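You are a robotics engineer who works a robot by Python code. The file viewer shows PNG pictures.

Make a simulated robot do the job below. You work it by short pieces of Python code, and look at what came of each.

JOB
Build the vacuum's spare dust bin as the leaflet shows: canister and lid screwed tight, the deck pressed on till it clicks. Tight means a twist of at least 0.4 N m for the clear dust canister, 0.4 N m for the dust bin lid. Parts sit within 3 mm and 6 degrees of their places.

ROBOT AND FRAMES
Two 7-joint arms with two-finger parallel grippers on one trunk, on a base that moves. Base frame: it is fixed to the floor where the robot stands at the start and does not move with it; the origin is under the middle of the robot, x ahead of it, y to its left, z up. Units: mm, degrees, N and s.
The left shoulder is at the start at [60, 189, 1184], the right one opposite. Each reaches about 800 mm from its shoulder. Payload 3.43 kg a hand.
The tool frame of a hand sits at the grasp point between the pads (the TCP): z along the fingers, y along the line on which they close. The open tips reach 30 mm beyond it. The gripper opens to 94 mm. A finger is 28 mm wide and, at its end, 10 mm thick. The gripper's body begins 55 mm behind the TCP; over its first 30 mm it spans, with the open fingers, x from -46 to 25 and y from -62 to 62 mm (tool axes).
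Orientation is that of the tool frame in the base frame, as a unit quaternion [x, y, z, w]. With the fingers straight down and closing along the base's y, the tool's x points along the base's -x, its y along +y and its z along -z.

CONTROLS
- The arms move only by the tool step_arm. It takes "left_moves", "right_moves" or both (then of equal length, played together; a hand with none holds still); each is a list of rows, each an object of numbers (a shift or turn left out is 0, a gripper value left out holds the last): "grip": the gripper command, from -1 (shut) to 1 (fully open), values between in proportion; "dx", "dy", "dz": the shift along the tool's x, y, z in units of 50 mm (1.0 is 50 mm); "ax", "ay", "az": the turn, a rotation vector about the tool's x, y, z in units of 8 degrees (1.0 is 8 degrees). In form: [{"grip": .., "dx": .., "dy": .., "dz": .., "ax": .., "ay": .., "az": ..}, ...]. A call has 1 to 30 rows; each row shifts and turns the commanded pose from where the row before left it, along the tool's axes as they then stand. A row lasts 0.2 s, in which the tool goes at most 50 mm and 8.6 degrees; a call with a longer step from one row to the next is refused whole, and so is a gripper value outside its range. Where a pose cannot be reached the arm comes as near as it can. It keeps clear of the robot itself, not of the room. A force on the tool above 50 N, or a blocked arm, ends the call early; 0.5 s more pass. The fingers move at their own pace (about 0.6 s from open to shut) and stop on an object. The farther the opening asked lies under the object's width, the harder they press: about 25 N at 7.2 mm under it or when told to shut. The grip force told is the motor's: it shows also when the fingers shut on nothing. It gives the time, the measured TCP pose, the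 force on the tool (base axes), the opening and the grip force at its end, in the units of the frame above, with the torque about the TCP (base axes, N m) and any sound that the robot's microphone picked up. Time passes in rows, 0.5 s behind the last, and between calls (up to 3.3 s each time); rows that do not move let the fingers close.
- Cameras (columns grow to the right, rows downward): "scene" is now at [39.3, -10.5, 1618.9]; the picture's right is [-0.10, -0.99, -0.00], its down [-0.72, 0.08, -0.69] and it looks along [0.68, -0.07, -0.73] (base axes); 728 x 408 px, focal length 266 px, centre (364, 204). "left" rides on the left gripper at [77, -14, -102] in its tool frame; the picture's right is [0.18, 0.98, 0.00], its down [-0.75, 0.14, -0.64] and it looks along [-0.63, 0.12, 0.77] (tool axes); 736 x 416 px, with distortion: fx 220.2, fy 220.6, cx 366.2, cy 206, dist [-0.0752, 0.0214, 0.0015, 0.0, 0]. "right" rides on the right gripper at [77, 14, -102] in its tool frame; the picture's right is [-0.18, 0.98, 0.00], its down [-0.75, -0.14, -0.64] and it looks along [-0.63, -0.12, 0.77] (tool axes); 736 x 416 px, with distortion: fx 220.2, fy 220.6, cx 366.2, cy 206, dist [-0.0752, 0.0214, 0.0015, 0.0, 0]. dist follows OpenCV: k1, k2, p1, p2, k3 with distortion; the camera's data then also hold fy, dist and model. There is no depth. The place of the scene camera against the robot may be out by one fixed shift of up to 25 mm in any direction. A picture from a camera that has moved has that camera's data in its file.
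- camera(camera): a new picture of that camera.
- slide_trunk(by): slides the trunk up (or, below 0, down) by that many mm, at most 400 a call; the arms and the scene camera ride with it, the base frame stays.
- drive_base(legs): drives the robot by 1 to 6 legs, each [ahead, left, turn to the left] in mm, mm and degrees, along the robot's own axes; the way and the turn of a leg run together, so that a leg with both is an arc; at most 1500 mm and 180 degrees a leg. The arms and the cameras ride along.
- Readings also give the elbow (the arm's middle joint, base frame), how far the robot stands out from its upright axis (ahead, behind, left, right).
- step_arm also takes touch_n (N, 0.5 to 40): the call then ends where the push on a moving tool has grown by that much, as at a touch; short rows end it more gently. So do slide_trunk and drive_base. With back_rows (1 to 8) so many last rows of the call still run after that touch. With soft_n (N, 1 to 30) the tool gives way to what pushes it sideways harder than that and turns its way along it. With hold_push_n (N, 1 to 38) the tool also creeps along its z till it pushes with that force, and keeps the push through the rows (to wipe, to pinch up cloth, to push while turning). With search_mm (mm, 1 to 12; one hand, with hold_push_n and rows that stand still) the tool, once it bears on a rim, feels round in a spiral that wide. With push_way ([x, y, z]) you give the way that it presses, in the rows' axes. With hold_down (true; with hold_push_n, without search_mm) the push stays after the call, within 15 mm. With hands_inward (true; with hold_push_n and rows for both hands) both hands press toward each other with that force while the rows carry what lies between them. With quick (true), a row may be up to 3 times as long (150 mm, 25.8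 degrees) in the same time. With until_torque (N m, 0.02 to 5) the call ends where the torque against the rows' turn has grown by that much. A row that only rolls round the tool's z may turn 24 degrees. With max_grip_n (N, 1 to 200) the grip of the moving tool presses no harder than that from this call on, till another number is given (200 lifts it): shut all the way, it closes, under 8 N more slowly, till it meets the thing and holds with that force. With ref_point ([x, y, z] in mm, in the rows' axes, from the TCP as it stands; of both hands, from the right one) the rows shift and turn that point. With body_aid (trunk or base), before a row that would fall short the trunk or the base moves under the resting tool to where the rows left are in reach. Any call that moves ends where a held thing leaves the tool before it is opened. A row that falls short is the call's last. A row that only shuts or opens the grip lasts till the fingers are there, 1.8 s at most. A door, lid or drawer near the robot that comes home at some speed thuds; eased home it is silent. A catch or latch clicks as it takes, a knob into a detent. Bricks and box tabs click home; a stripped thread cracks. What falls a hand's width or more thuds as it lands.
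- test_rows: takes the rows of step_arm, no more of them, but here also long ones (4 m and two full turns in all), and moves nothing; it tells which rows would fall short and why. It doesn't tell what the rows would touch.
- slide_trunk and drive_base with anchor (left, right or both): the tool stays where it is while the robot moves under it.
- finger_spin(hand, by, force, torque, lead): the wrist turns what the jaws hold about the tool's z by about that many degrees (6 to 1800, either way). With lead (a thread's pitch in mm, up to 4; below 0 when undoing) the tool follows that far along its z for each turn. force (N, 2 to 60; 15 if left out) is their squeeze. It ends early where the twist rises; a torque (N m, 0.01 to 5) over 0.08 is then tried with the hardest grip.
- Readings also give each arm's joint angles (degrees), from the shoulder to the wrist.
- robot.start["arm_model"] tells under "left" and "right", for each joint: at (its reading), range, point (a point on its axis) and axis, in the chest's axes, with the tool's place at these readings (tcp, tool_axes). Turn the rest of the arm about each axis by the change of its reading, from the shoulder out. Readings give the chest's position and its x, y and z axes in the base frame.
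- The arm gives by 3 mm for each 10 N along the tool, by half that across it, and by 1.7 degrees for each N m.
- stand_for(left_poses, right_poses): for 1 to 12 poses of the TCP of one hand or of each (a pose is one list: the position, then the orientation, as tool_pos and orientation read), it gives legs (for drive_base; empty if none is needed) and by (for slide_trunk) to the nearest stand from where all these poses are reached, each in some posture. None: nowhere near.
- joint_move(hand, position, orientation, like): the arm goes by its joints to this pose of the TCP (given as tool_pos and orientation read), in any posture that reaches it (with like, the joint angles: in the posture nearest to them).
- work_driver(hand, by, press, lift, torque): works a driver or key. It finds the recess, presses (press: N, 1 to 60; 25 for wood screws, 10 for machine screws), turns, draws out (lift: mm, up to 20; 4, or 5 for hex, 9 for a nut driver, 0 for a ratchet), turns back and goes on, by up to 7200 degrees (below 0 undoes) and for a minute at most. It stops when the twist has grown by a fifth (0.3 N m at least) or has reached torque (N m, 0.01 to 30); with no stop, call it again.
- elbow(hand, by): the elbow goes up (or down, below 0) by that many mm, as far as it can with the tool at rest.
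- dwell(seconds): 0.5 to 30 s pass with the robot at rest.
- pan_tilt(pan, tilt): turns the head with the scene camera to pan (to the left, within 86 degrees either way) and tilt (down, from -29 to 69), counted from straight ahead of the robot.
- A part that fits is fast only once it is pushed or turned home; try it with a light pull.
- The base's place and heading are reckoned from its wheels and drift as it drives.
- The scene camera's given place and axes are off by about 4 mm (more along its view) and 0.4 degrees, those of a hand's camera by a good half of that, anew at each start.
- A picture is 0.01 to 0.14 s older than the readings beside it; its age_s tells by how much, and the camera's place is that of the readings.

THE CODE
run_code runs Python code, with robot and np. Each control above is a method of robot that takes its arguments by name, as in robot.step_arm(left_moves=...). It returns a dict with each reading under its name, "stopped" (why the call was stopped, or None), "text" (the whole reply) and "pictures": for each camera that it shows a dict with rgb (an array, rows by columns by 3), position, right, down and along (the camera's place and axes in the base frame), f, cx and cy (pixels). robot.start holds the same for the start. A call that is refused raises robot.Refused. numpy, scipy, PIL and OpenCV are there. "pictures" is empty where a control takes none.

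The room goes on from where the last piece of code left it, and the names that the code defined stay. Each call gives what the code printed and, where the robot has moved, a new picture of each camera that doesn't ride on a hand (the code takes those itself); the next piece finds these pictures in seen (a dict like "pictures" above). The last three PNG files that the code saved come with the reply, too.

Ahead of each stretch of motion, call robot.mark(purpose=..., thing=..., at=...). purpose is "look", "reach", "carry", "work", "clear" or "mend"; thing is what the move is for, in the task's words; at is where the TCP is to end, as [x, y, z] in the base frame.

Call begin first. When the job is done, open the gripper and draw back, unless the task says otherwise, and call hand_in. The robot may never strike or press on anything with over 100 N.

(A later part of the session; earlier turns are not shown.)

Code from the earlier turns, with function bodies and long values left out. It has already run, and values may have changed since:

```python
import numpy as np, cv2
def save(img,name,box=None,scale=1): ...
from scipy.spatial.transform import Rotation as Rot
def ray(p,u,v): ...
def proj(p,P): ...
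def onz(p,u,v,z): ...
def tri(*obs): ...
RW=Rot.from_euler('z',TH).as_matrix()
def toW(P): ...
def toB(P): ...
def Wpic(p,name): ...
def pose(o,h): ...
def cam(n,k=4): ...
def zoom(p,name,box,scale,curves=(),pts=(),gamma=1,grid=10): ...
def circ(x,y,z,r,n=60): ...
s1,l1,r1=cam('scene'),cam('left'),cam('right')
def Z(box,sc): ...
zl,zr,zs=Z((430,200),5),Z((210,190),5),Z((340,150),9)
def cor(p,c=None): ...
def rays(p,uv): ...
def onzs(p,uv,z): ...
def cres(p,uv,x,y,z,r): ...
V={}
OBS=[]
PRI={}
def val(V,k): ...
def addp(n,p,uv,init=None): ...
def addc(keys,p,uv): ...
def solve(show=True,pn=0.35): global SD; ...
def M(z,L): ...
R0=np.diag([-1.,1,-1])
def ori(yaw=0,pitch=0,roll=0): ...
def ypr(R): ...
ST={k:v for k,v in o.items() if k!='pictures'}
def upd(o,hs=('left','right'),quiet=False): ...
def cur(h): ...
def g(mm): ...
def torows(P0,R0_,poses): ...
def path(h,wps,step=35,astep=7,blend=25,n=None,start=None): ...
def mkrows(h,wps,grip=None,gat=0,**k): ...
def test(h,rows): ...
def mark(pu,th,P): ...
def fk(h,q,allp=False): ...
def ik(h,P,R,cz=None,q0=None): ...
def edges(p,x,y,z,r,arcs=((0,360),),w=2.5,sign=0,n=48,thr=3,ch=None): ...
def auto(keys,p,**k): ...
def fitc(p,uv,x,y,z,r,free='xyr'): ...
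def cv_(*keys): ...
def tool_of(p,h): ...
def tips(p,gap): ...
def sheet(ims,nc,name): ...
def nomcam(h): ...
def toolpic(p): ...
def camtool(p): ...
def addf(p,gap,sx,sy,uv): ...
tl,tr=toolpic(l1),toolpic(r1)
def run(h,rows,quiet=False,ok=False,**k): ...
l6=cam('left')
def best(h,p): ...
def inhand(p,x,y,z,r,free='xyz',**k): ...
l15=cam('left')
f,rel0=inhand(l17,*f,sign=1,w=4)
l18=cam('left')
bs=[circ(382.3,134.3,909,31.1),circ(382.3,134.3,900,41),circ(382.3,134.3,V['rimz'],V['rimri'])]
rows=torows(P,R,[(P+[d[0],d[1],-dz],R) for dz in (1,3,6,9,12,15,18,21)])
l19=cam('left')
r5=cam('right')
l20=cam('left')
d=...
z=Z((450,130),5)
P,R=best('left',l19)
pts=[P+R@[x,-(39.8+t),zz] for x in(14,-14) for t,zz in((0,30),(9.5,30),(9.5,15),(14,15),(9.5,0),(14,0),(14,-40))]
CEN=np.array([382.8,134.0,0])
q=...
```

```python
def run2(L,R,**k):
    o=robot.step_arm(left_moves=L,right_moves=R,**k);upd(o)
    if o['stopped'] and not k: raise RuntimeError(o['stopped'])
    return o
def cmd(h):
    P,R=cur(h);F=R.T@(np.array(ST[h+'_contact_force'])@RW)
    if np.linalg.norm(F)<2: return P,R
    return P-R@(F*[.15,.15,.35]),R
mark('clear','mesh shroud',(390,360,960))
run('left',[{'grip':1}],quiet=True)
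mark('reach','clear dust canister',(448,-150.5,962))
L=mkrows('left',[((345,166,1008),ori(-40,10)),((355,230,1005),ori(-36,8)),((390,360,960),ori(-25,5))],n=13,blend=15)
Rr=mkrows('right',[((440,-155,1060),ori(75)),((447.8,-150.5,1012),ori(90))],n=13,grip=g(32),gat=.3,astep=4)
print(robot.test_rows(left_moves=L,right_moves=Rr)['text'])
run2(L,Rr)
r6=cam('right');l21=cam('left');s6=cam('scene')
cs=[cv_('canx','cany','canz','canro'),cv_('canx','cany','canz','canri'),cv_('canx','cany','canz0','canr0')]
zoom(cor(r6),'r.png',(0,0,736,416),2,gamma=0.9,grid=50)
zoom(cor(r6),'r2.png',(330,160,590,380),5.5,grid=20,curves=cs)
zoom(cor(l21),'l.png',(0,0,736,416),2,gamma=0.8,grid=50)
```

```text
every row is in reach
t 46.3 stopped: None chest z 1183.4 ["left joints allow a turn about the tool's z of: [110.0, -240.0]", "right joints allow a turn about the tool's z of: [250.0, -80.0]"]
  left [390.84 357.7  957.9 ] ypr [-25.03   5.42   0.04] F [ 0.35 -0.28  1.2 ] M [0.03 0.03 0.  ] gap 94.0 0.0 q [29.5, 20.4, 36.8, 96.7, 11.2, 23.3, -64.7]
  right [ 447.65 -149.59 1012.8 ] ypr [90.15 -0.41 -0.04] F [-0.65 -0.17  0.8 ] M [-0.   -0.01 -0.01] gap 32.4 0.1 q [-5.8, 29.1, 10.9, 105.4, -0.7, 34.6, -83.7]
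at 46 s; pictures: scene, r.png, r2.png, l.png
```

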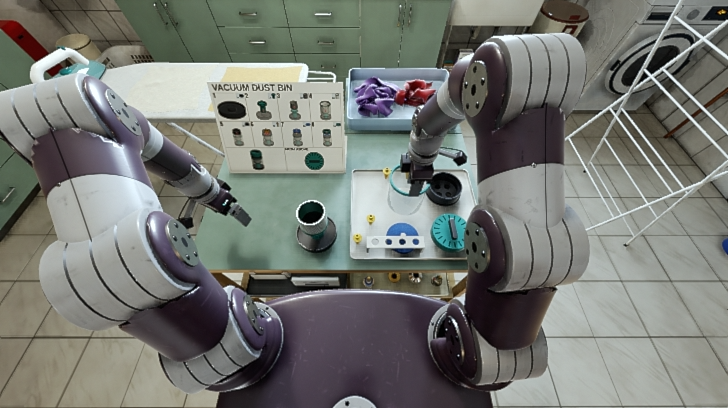

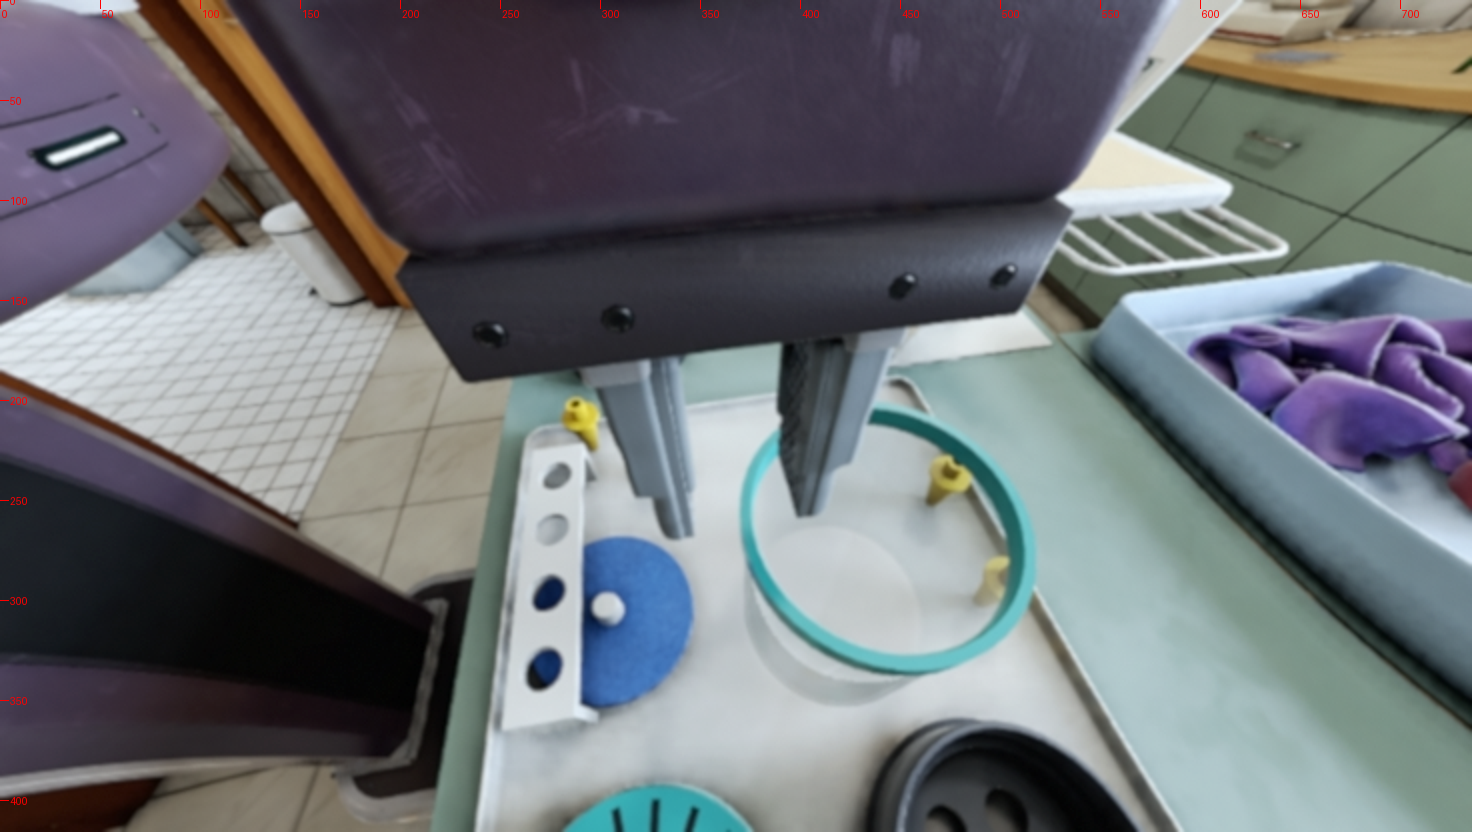

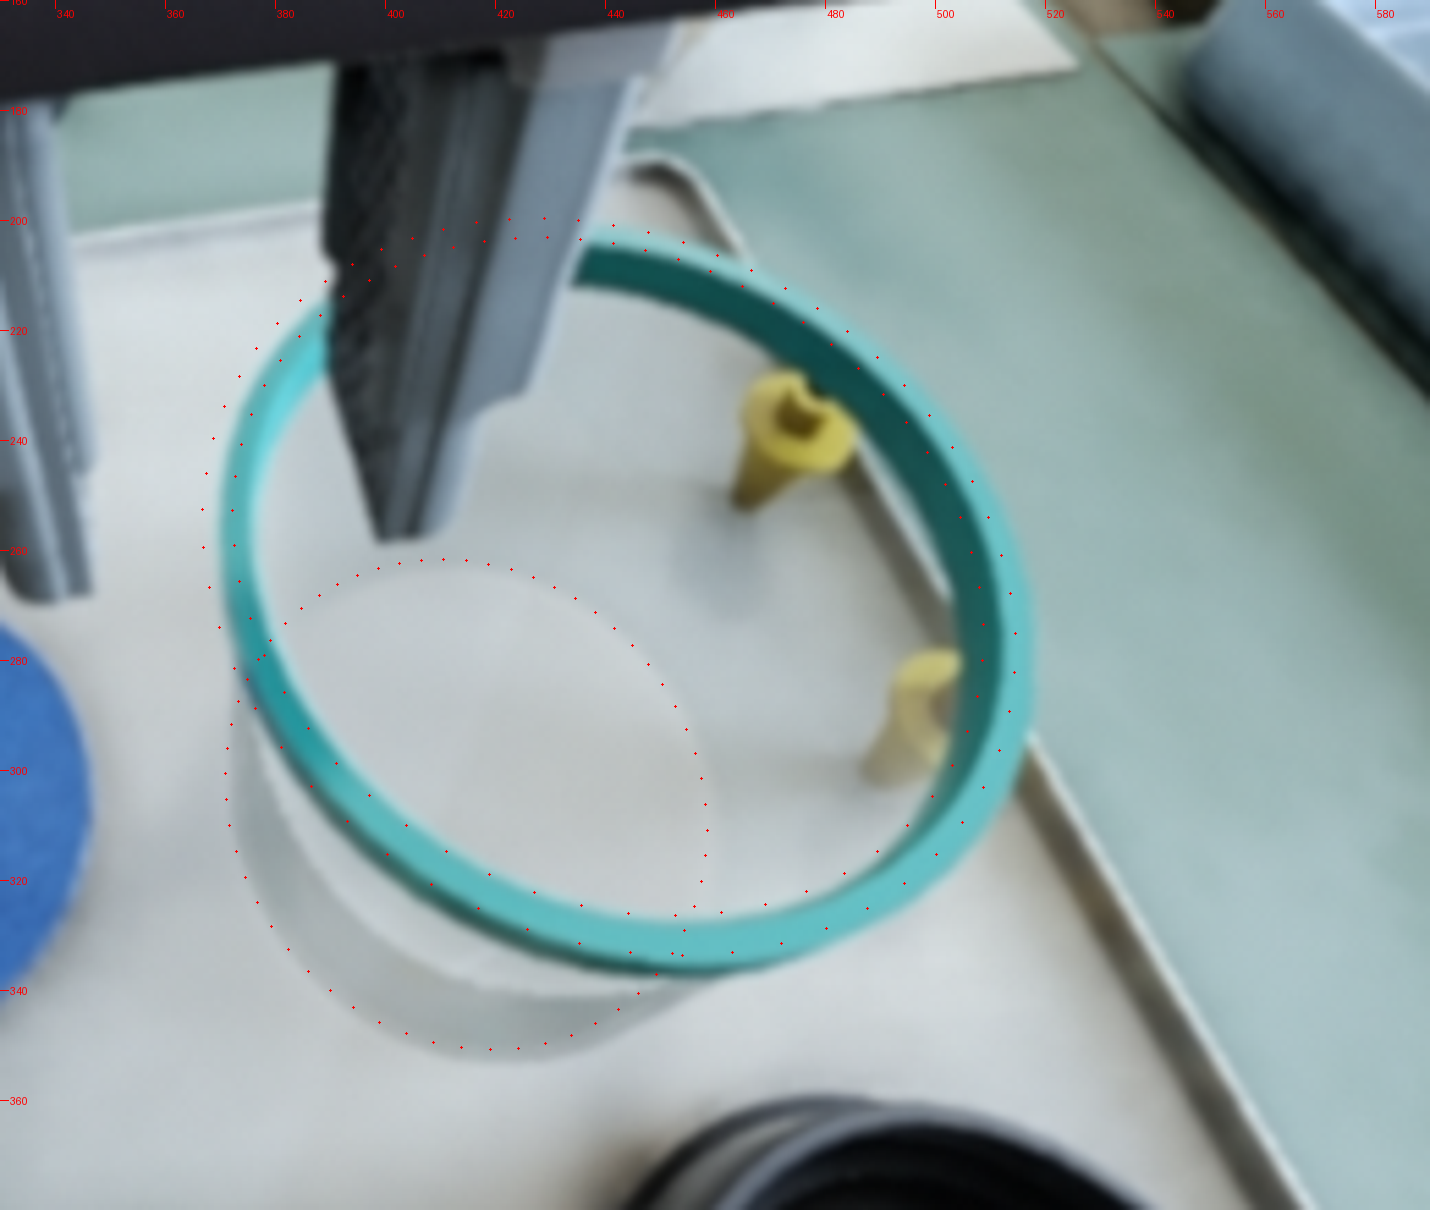

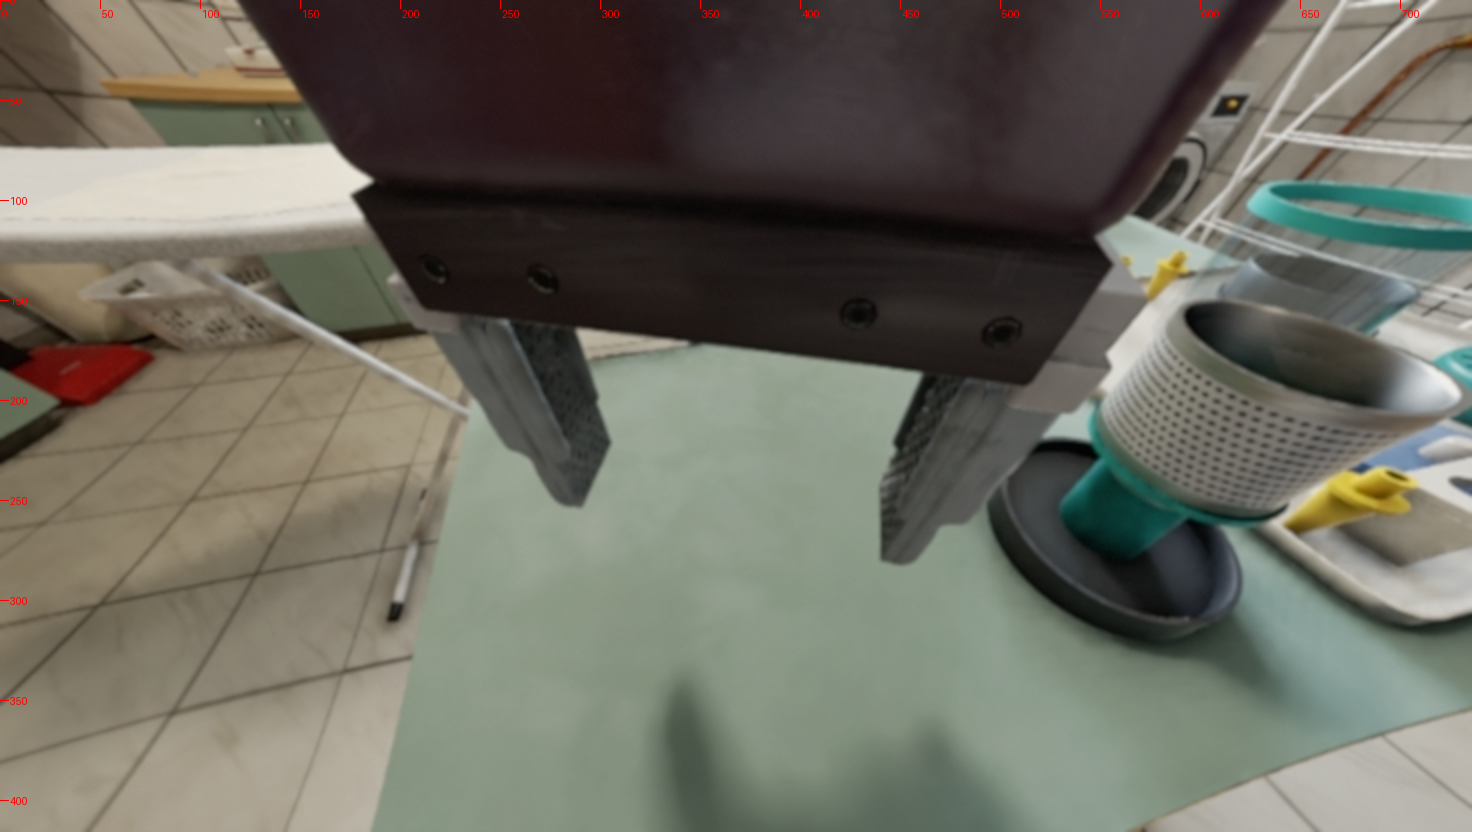

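```python
z=Z((330,160),5.5)
addc(('canx','cany','canz','canro'),r6,M(z,[(300,320),(243,405),(218,520),(235,640),(800,960),(900,915),(985,835),(1028,735),(1033,620),(1000,505),(940,410),(850,322)]))
addc(('canx','cany','canz','canri'),r6,M(z,[(620,246),(720,275),(820,332),(910,415),(975,520),(1001,630),(990,735),(780,906),(680,920),(570,903),(460,858),(370,788),(300,700)]))
addc(('canx','cany','canz0','canr0'),r6,M(z,[(230,800),(255,890),(320,980),(410,1045),(500,1063),(590,1040),(650,998),(716,830),(690,715),(620,630),(520,575)]))
OBS.append(('p',r6,np.array(z(743,499)),('Ctopx','Ctopy','cbz')));addp('Dtip',r6,z(878,771))
PRI['cbz']=(827,1.0)
zoom(cor(r6),'r2.png',(235,185,365,375),7,grid=20,pts=[[V[n+k] for k in 'xyz'] for n in('Atop','h1','h2','rBL','rFL','rBR','knob')])
bs=[circ(382.8,134,961,35.2),circ(382.8,134,V['rimz'],V['rimri']),circ(382.8,134,V['tabz'],V['rimro'])]
zoom(cor(l21),'l.png',(480,80,736,330),5,gamma=0.7,grid=20,curves=bs+cs[:1])
zoom(cor(s6),'s.png',(285,190,345,260),12,gamma=0.7,grid=20,curves=bs)
```

```text
at 46 s; pictures: r2.png, l.png, s.png
```

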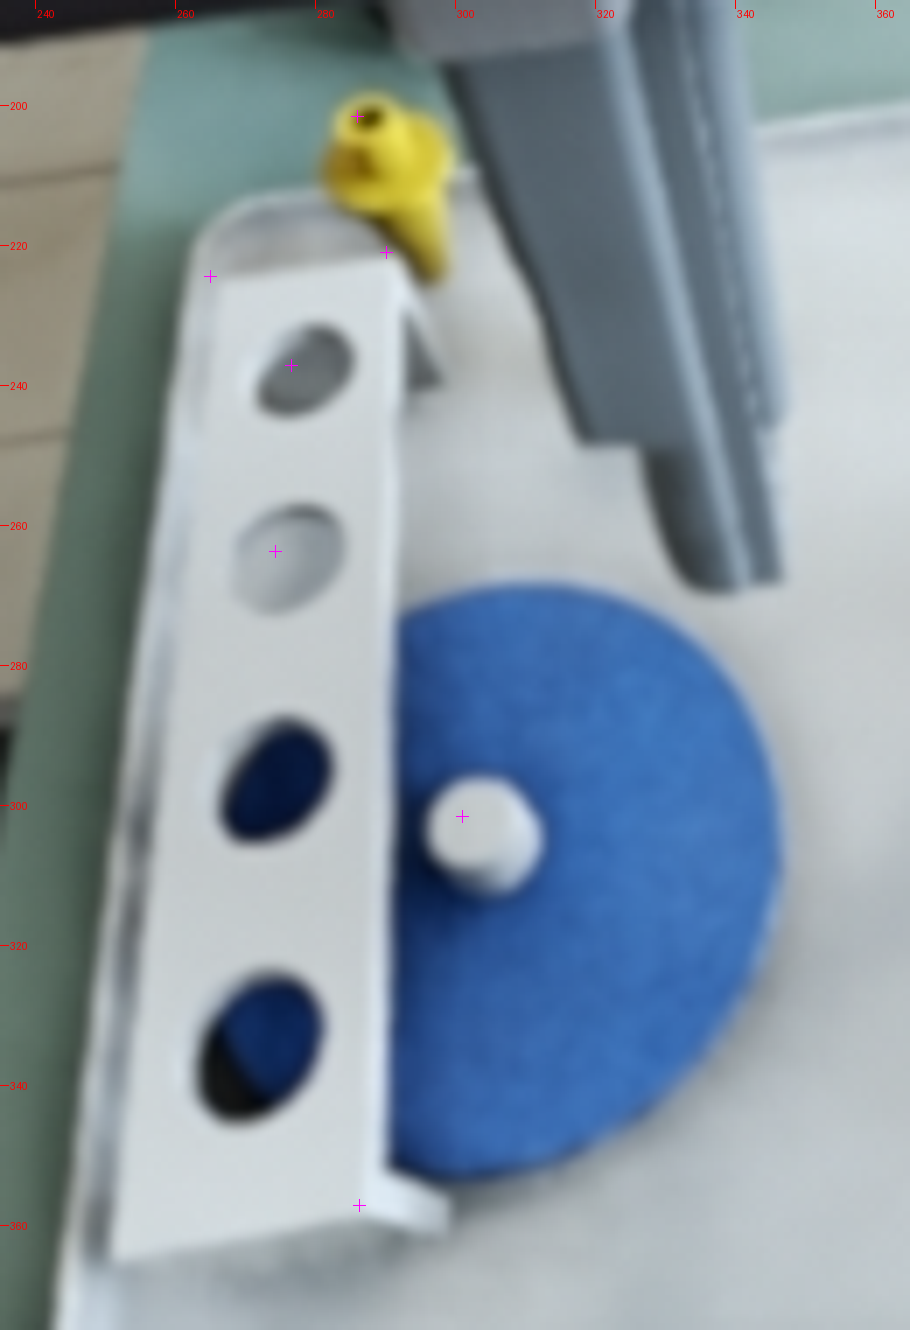

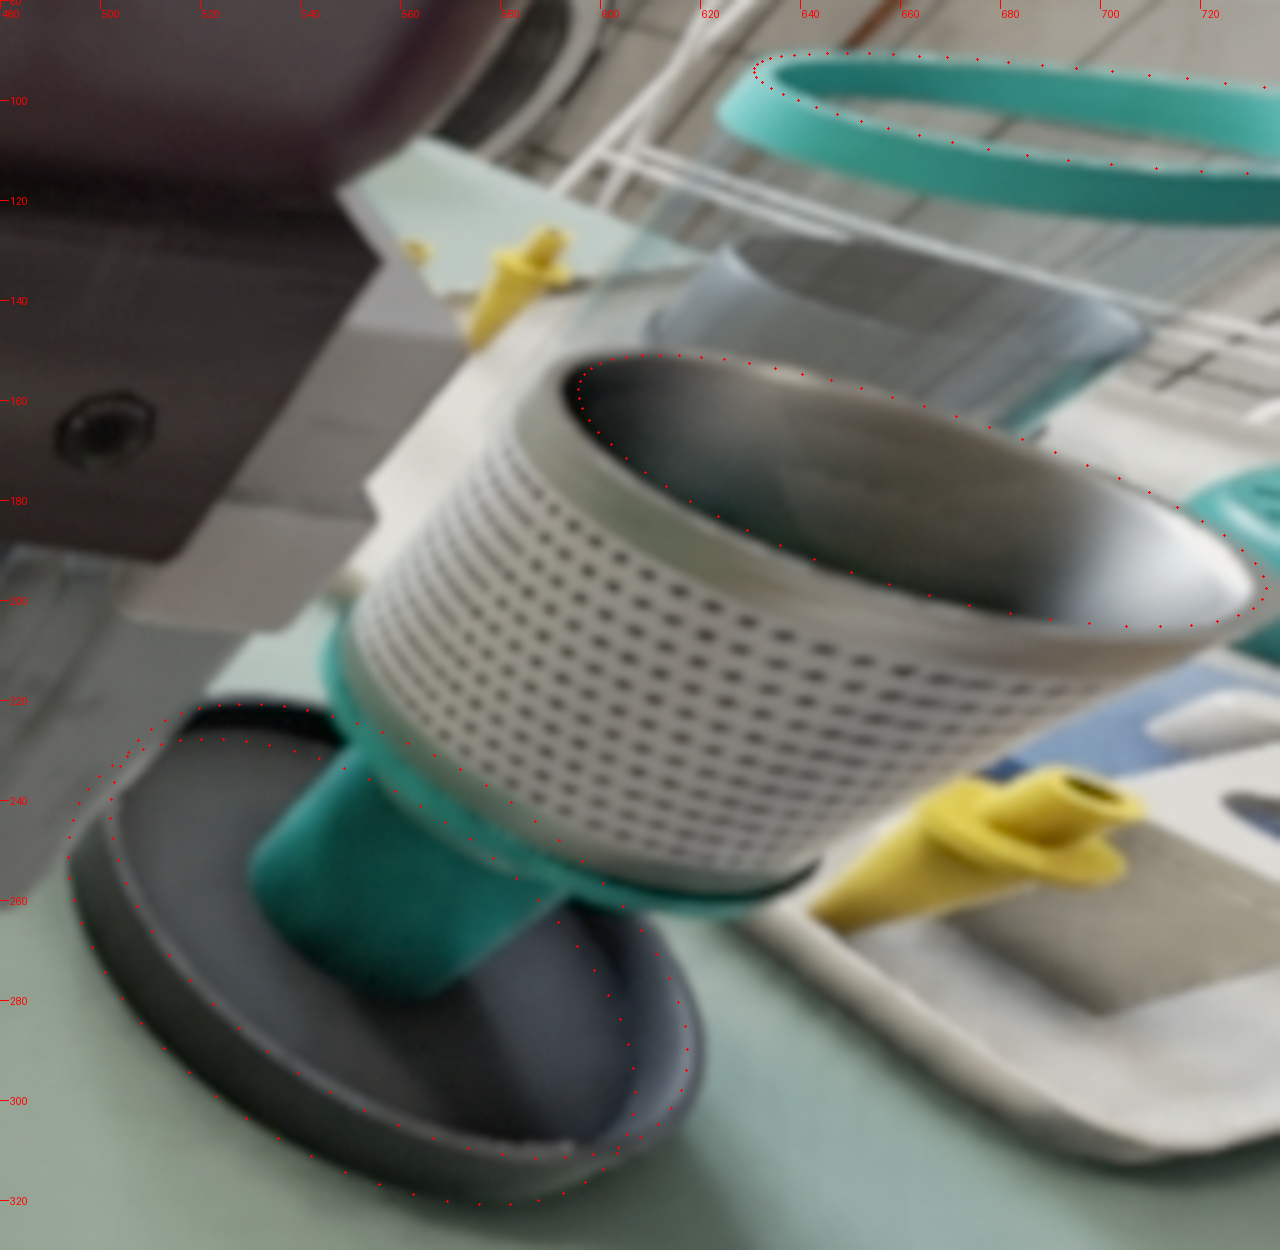

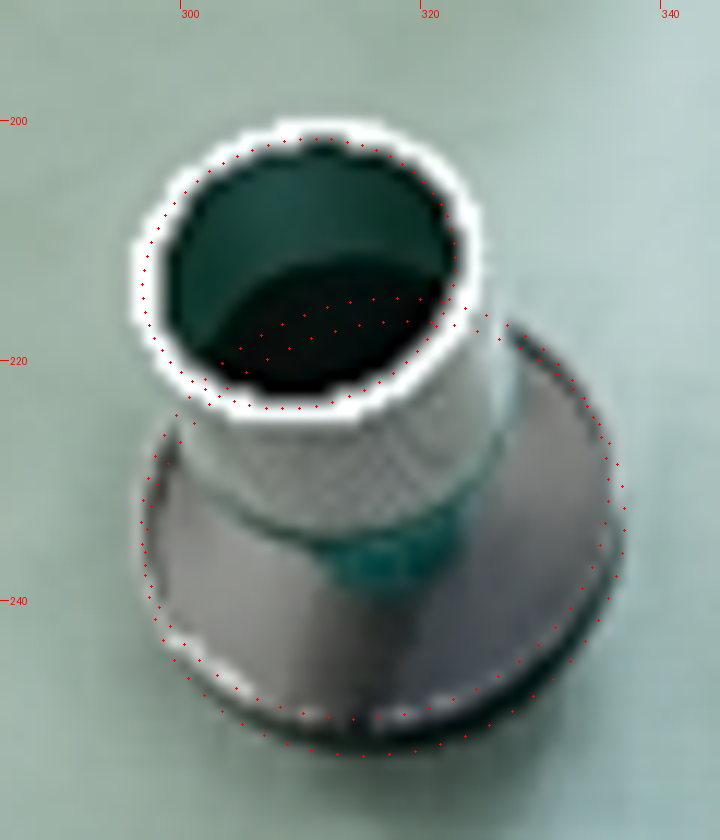

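```python
z=Z((235,185),7)
for n,a in dict(Atop=(369,118),h1=(300,369),h2=(287,558),rBL=(399,255),rFL=(222,279),rBR=(372,1217),knob=(475,823)).items(): addp(n,r6,z(*a))
addf(tr,32.4,1,1,Z((330,160),5.5)(94,595));addf(tr,32.4,1,-1,Z((330,160),5.5)(378,545))
z=Z((480,80),5);addp('Atop',l21,z(1092,790));addp('Dtip',l21,z(477,345))
V.update(b4x=383,b4y=134)
addc(('b4x','b4y','tabz','rimro'),l21,M(z,[(70,880),(100,955),(170,1040),(260,1120),(360,1175),(460,1200),(540,1196)]))
addc(('b4x','b4y','rimz','rimri'),l21,M(z,[(215,700),(280,700),(335,710)]))
solve(('can','b4','knob','A','B','C','D','tab','rim','r'),pn=.7)
print(best('right',r6)[0],camtool(r6)[0])
f,rel=inhand(r6,V['canx'],V['cany'],V['canz'],V['canri'],arcs=((-40,80),),sign=1,w=4,free='xy')
```

```text
Atopx=352.6(0.5) Atopy=6.1(0.5) Atopz=879.6(0.8) Btopx=418.7(0.5) Btopy=-34.8(0.6) Btopz=879.7(0.8) Btipx=419.6(0.7) Btipy=-35.0(0.6) Btipz=824.0(1.3) rBLx=356.6(0.5) rBLy=-21.5(0.6) rBLz=867.9(0.9) rFLx=320.8(0.5) rFLy=-21.3(0.5) rFLz=868.0(0.9) rBRx=357.5(0.6) rBRy=-191.1(0.6) rBRz=868.7(0.9) knobx=368.5(0.6) knoby=-133.4(0.6) knobz=852.8(1.0) Dtipx=601.9(0.9) Dtipy=-167.9(0.7) Dtipz=827.7(1.1) Ctipx=604.0(1.4) Ctipy=-93.1(0.8) Ctipz=824.4(1.6) canx=506.9(0.6) cany=-150.9(0.6) canz=956.1(0.7) canro=60.4(0.2) canz0=826.7(0.9) canr0=56.6(0.2) rimz=841.8(0.9) rimro=62.9(0.3) tabz=824.3(0.9) rimri=60.1(0.3) Ctopx=602.1(0.8) Ctopy=-92.6(0.7) Ctopz=882.0(0.9) canri=55.6(0.2) canzb=944.7(0.7) b4x=383.6(0.7) b4y=132.6(1.1)
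{'left': array([ 1.74, -1.87,  4.75, -0.12,  0.11, -0.08]), 'right': array([-0.25, -0.45, -1.13, -0.06, -0.06,  0.11]), 'scene': array([11.31,  9.31,  7.36, -0.01,  0.28, -0.15])}
big res [('left', 'Dtipz', 1.09), ('left', 'canz', 0.66), ('right', 'canz', 0.64), ('right', 'conz', 0.68), ('left', 'rimz', 0.55), ('left', 'fz', 0.58), ('left', 'fz', 0.57), ('left', 'rimz', 0.85), ('left', 'rimz', 0.63), ('left', 'floorz', 0.59), ('left', 'rimz', 1.19), ('left', 'conz', 0.67), ('left', 'cfz', 0.72), ('left', 'canzb', 0.55), ('left', 'canz', 0.62), ('left', 'canzb', 0.8), ('right', 'canz', 0.54), ('right', 'canz0', 0.51), ('left', 'Dtipz', 0.52), ('left', 'tabz', 0.53)]
[ 447.61 -148.68 1013.78] [ 447.56 -147.77 1014.77]
fit (array([ 507.98, -151.58,  956.14,   55.57]), 0.06, 16) in tool [  3.42 -60.46  58.62]
at 46 s; pictures: none, as the robot has not moved
```

```python
P,R=camtool(r6);T=np.array([f[0]-57.2,f[1]+.3,0])
run('right',mkrows('right',[(T+[0,0,998],ori(90)),(T+[0,0,963.5],ori(90))],step=20,blend=6,start=(P,best('right',r6)[1])))
r7=cam('right');print(camtool(r7)[0],ypr(camtool(r7)[1]))
def ringpts(C,n,r,N=90,dz=0):
    n=np.array(n,float);n/=np.linalg.norm(n);Rr=Rot.align_vectors([n],[[0,0,1]])[0]
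    return Rr.apply(circ(0,0,dz,r,N))+C
def tiltpic(p,C,a):
    # the picture as seen in a frame with origin C, tilted by rotvec a (deg)
    Rr=Rot.from_rotvec(np.radians([a[0],a[1],0])).as_matrix();q=dict(p);q['position']=(p['position']-C)@Rr
    for k in('right','down','along'): q[k]=p[k]@Rr
    return q
f,rel=inhand(r7,V['canx'],V['cany'],V['canz'],V['canri'],arcs=((-30,55),),sign=1,w=5,free='xy')
zoom(cor(r7),'r.png',(300,140,660,416),4,grid=20,curves=[circ(*f),circ(f[0],f[1],f[2],V['canro']),circ(f[0],f[1],V['canz0'],V['canr0'])])
```

```text
t 47.5 stopped: None chest z 1183.4 ["right joints allow a turn about the tool's z of: [260.0, -80.0]"]
  right [ 449.95 -154.17  962.9 ] ypr [90.15  0.18  0.14] F [-0.01  0.41 -0.1 ] M [ 0.05  0.04 -0.01] gap 32.4 0.1 q [-4.9, 35.2, 14.0, 103.0, 0.2, 27.8, -85.4]
[ 451.22 -153.14  962.73] [90.13 -0.03  0.09]
fit (array([ 507.88, -153.05,  956.14,   55.57]), 0.09, 12) in tool [  0.03 -56.67   6.51]
at 48 s; pictures: scene, r.png
```

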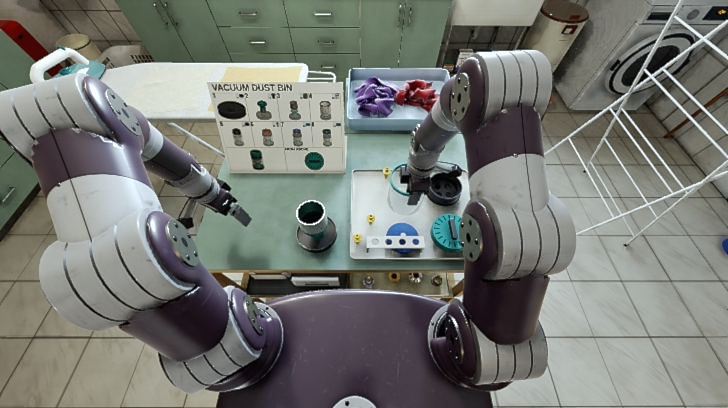

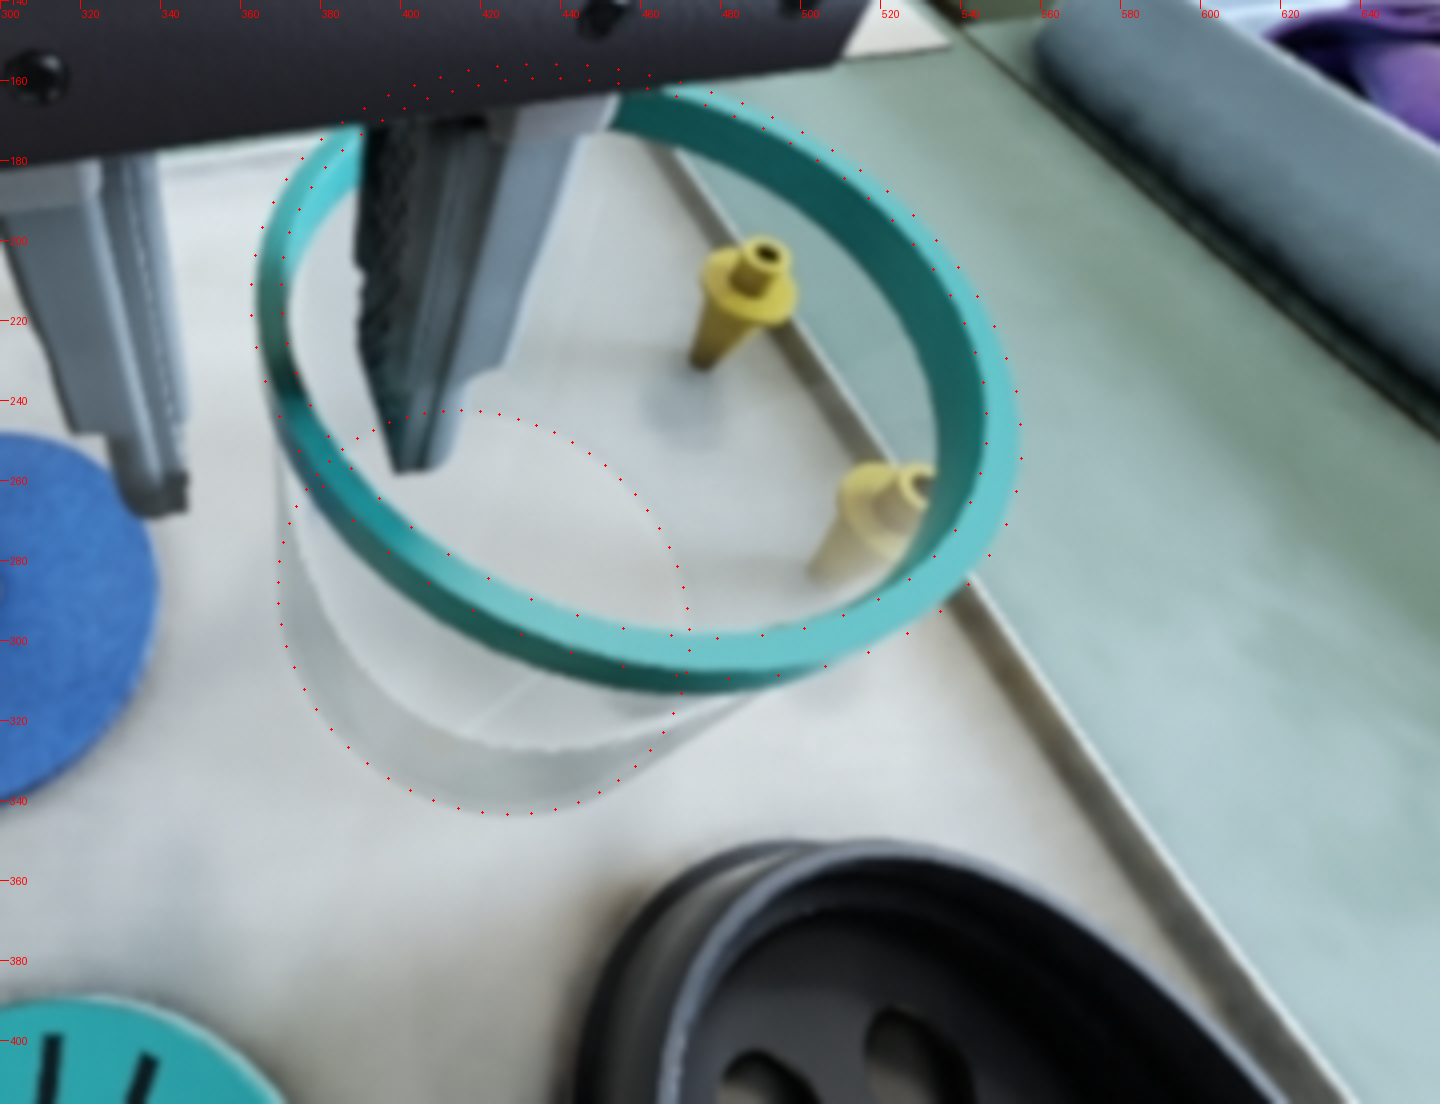

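```python
z=Z((300,140),4);addp('Ctop',r7,z(766,254));addp('Dtop',r7,z(925,487),(603,-168,882));addp('Dtop',r1,zr(594,114));addp('Dtop',s1,zs(620,168));addp('Dtop',l21,Z((480,80),5)(553,236))
run('right',[{'grip':-1}])
r8=cam('right')
mark('carry','clear dust canister',(403,79,969))
run('right',[{'dz':-.08},{'dz':-.16}])
r9=cam('right')
def rel_curves(p,rel):
    P,R=camtool(p);C=P+R@rel;n=-R[:,2]
    return [ringpts(C,n,V['canri']),ringpts(C,n,V['canr0'],dz=-129.4)]
sheet([zoom(cor(p),None,(340,150,570,360),3.2,grid=20,curves=rel_curves(p,rel)) for p in(r7,r8,r9)],2,'r.png')
```

```text
t 48.1 stopped: None chest z 1183.4 ["right joints allow a turn about the tool's z of: [260.0, -80.0]"]
  right [ 449.84 -153.73  963.2 ] ypr [89.99  0.13 -0.34] F [-0.6  -0.89  0.  ] M [ 0.09  0.   -0.01] gap 6.7 25.5 q [-5.0, 34.9, 14.1, 103.4, 0.1, 27.1, -85.2]
t 48.9 stopped: None chest z 1183.3 ["right joints allow a turn about the tool's z of: [260.0, -80.0]"]
  right [ 450.58 -154.1   974.1 ] ypr [89.99  0.06 -0.25] F [ 0.36  0.74 -1.8 ] M [-0.    0.12 -0.01] gap 6.7 24.4 q [-5.0, 33.5, 13.6, 103.9, 0.1, 28.8, -85.2]
at 49 s; pictures: scene, r.png
```

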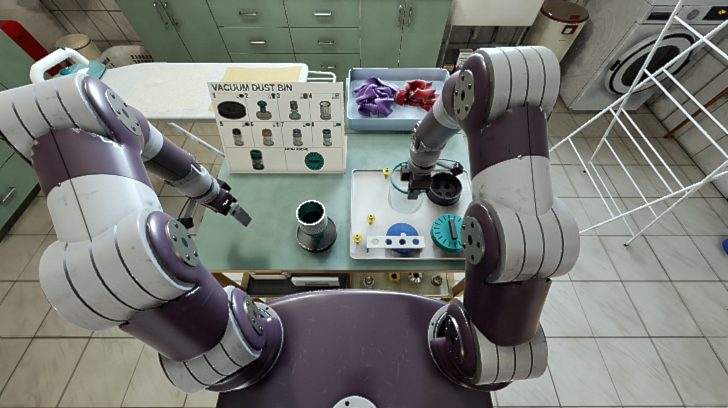

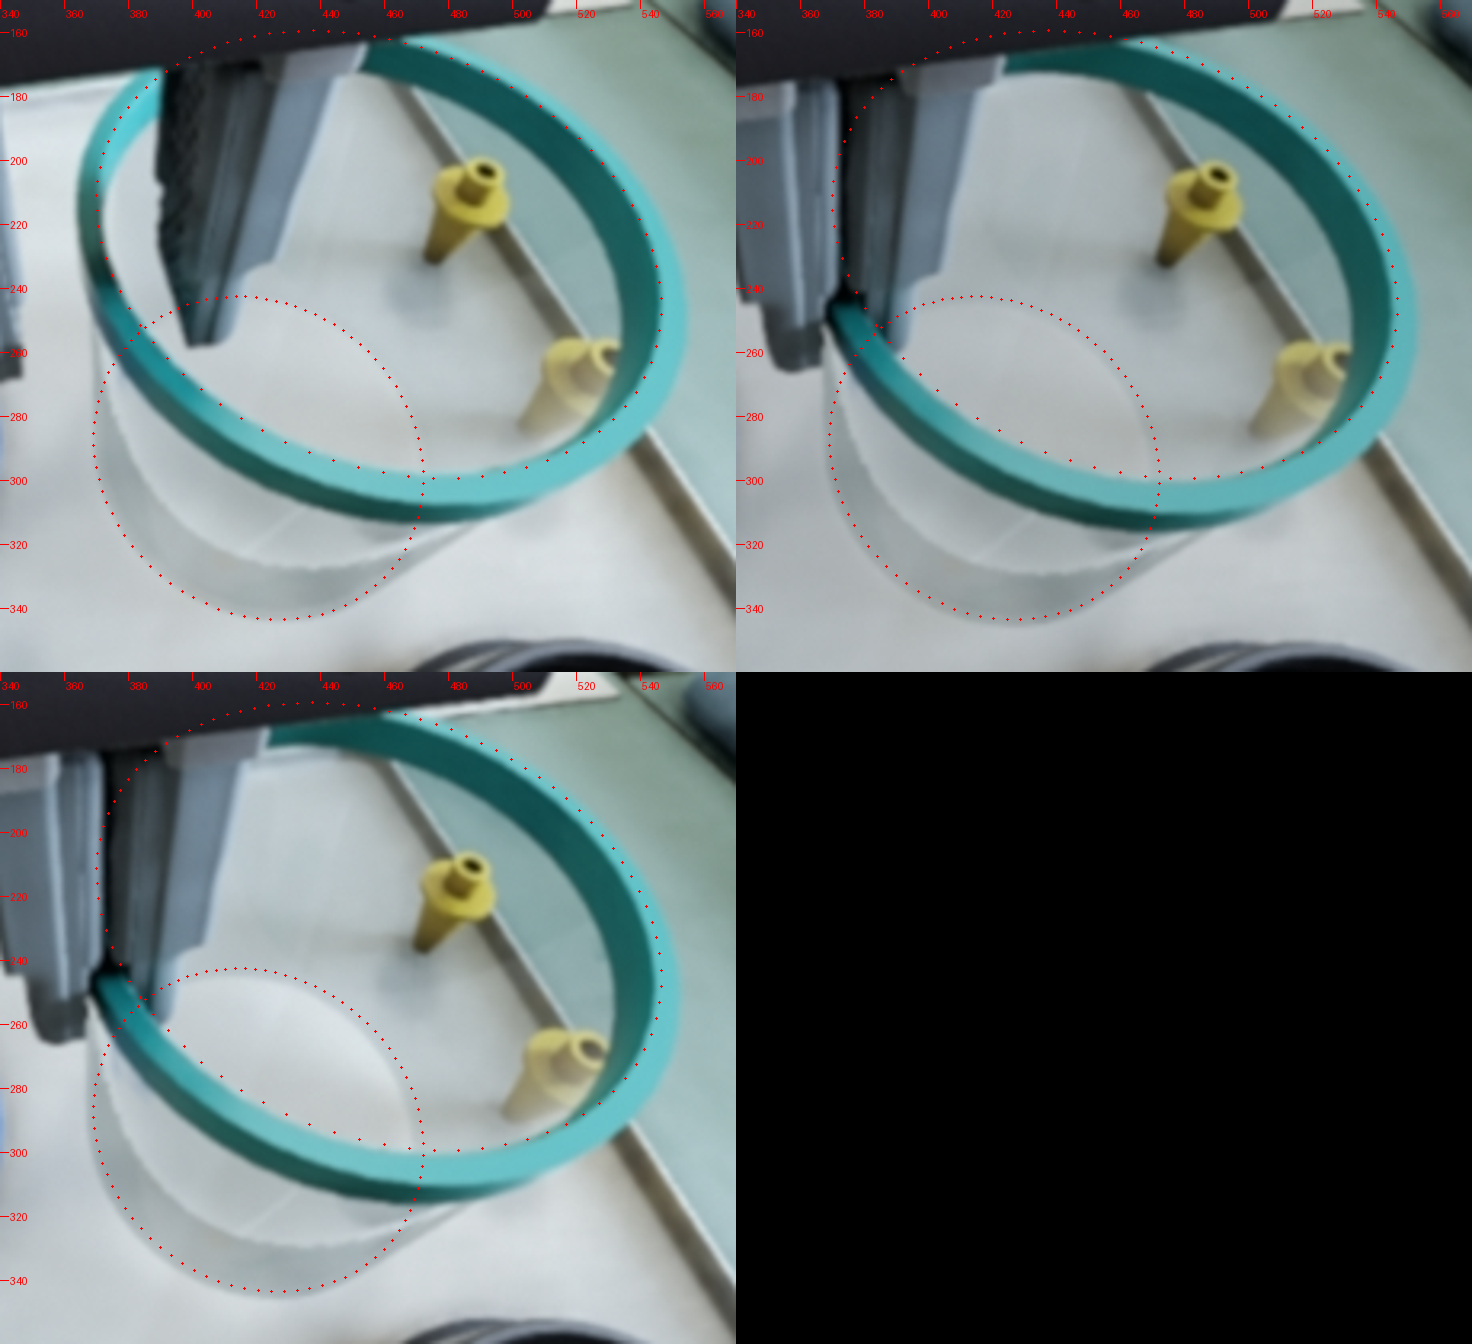

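```python
def toolup(p):
    # picture in a tool-fixed frame that is upright when the fingers point down: x forward, y left, z up
    q=toolpic(p)
    for k in('position','right','down','along'): q[k]=R0@q[k]
    return q
def canfit(p,c0=(0,-56,-6.5)):
    t=toolup(p);q=cor(t)
    u1=edges(t,*c0,V['canri'],arcs=((-125,-30),),sign=1,w=4,n=72)
    u2=edges(t,*c0,V['canri'],arcs=((115,205),),sign=-1,w=4,n=72,ch=(1,0,0))
    u3=edges(t,c0[0],c0[1],c0[2]-129.4,V['canr0'],arcs=((115,205),),sign=1,w=2.5,n=72,thr=2)
    top=fitc(t,np.r_[u1,u2],*c0,V['canri'],'xyz');bot=fitc(t,u3,c0[0],c0[1],top[0][2]-129.4,V['canr0'],'xy')
    print('top',top,'bot',bot);return top[0],bot[0]
for p in(r7,r8,r9): top,bot=canfit(p)
o=robot.slide_trunk(by=100);upd(o)
CEN=np.array([383.3,133.3,0]);Rp=ori(200);RG=56.0
Tp=CEN+RG*Rp[:,1]
rows=mkrows('right',[((440,-110,1118),ori(112)),(Tp+[0,0,1118],Rp)],step=25,astep=7.5,blend=20)
test('right',rows);run('right',rows)
r10=cam('right');l22=cam('left');top,bot=canfit(r10)
bs=[circ(*CEN[:2],961,35.2),circ(*CEN[:2],V['rimz'],V['rimri']),circ(*CEN[:2],V['tabz'],V['rimro'])]
zoom(cor(r10),'r.png',(330,150,570,380),5.5,grid=20,curves=bs)
zoom(cor(l22),'l.png',(0,0,736,416),2,gamma=0.8,grid=50)
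```

```text
top (array([  0.61, -56.56,  -6.41,  55.57]), 0.54, 36) bot (array([  -0.65,  -57.39, -135.81,   56.64]), 0.18, 18)
top (array([ -0.01, -55.82,  -7.8 ,  55.57]), 0.55, 36) bot (array([  -1.52,  -55.6 , -137.2 ,   56.64]), 0.23, 18)
top (array([  0.15, -56.2 ,  -8.62,  55.57]), 0.52, 36) bot (array([  -1.43,  -55.3 , -138.02,   56.64]), 0.27, 18)
t 50.6 stopped: None chest z 1282.4 []
  left [ 391.14  358.14 1055.9 ] ypr [-25.14   5.32  -0.08] F [ 0.49 -0.1   0.  ] M [ 0.01 -0.    0.  ] gap 94.0 0.1 q [29.5, 20.8, 36.4, 97.0, 11.4, 23.0, -64.9]
  right [ 451.95 -152.45 1072.8 ] ypr [89.99 -0.    0.  ] F [-0.09 -0.9  -1.2 ] M [ 0.01  0.1  -0.01] gap 6.7 25.1 q [-5.0, 35.6, 10.1, 105.8, 0.1, 28.4, -85.2]
TEST every row is in reach
t 54.3 stopped: None chest z 1283.7 ["right joints allow a turn about the tool's z of: [330.0, -10.0]"]
  right [ 401.59   78.52 1119.  ] ypr [-160.23   -0.36   -0.02] F [-0.08  0.12 -1.6 ] M [-0.09 -0.01 -0.02] gap 6.7 25.0 q [-38.1, 35.9, 6.5, 96.5, -0.2, 40.6, -161.5]
top (array([  0.07, -56.66,  -6.28,  55.57]), 1.63, 35) bot (array([   0.16,  -64.21, -135.68,   56.64]), 0.36, 3)
at 54 s; pictures: scene, r.png, l.png
```

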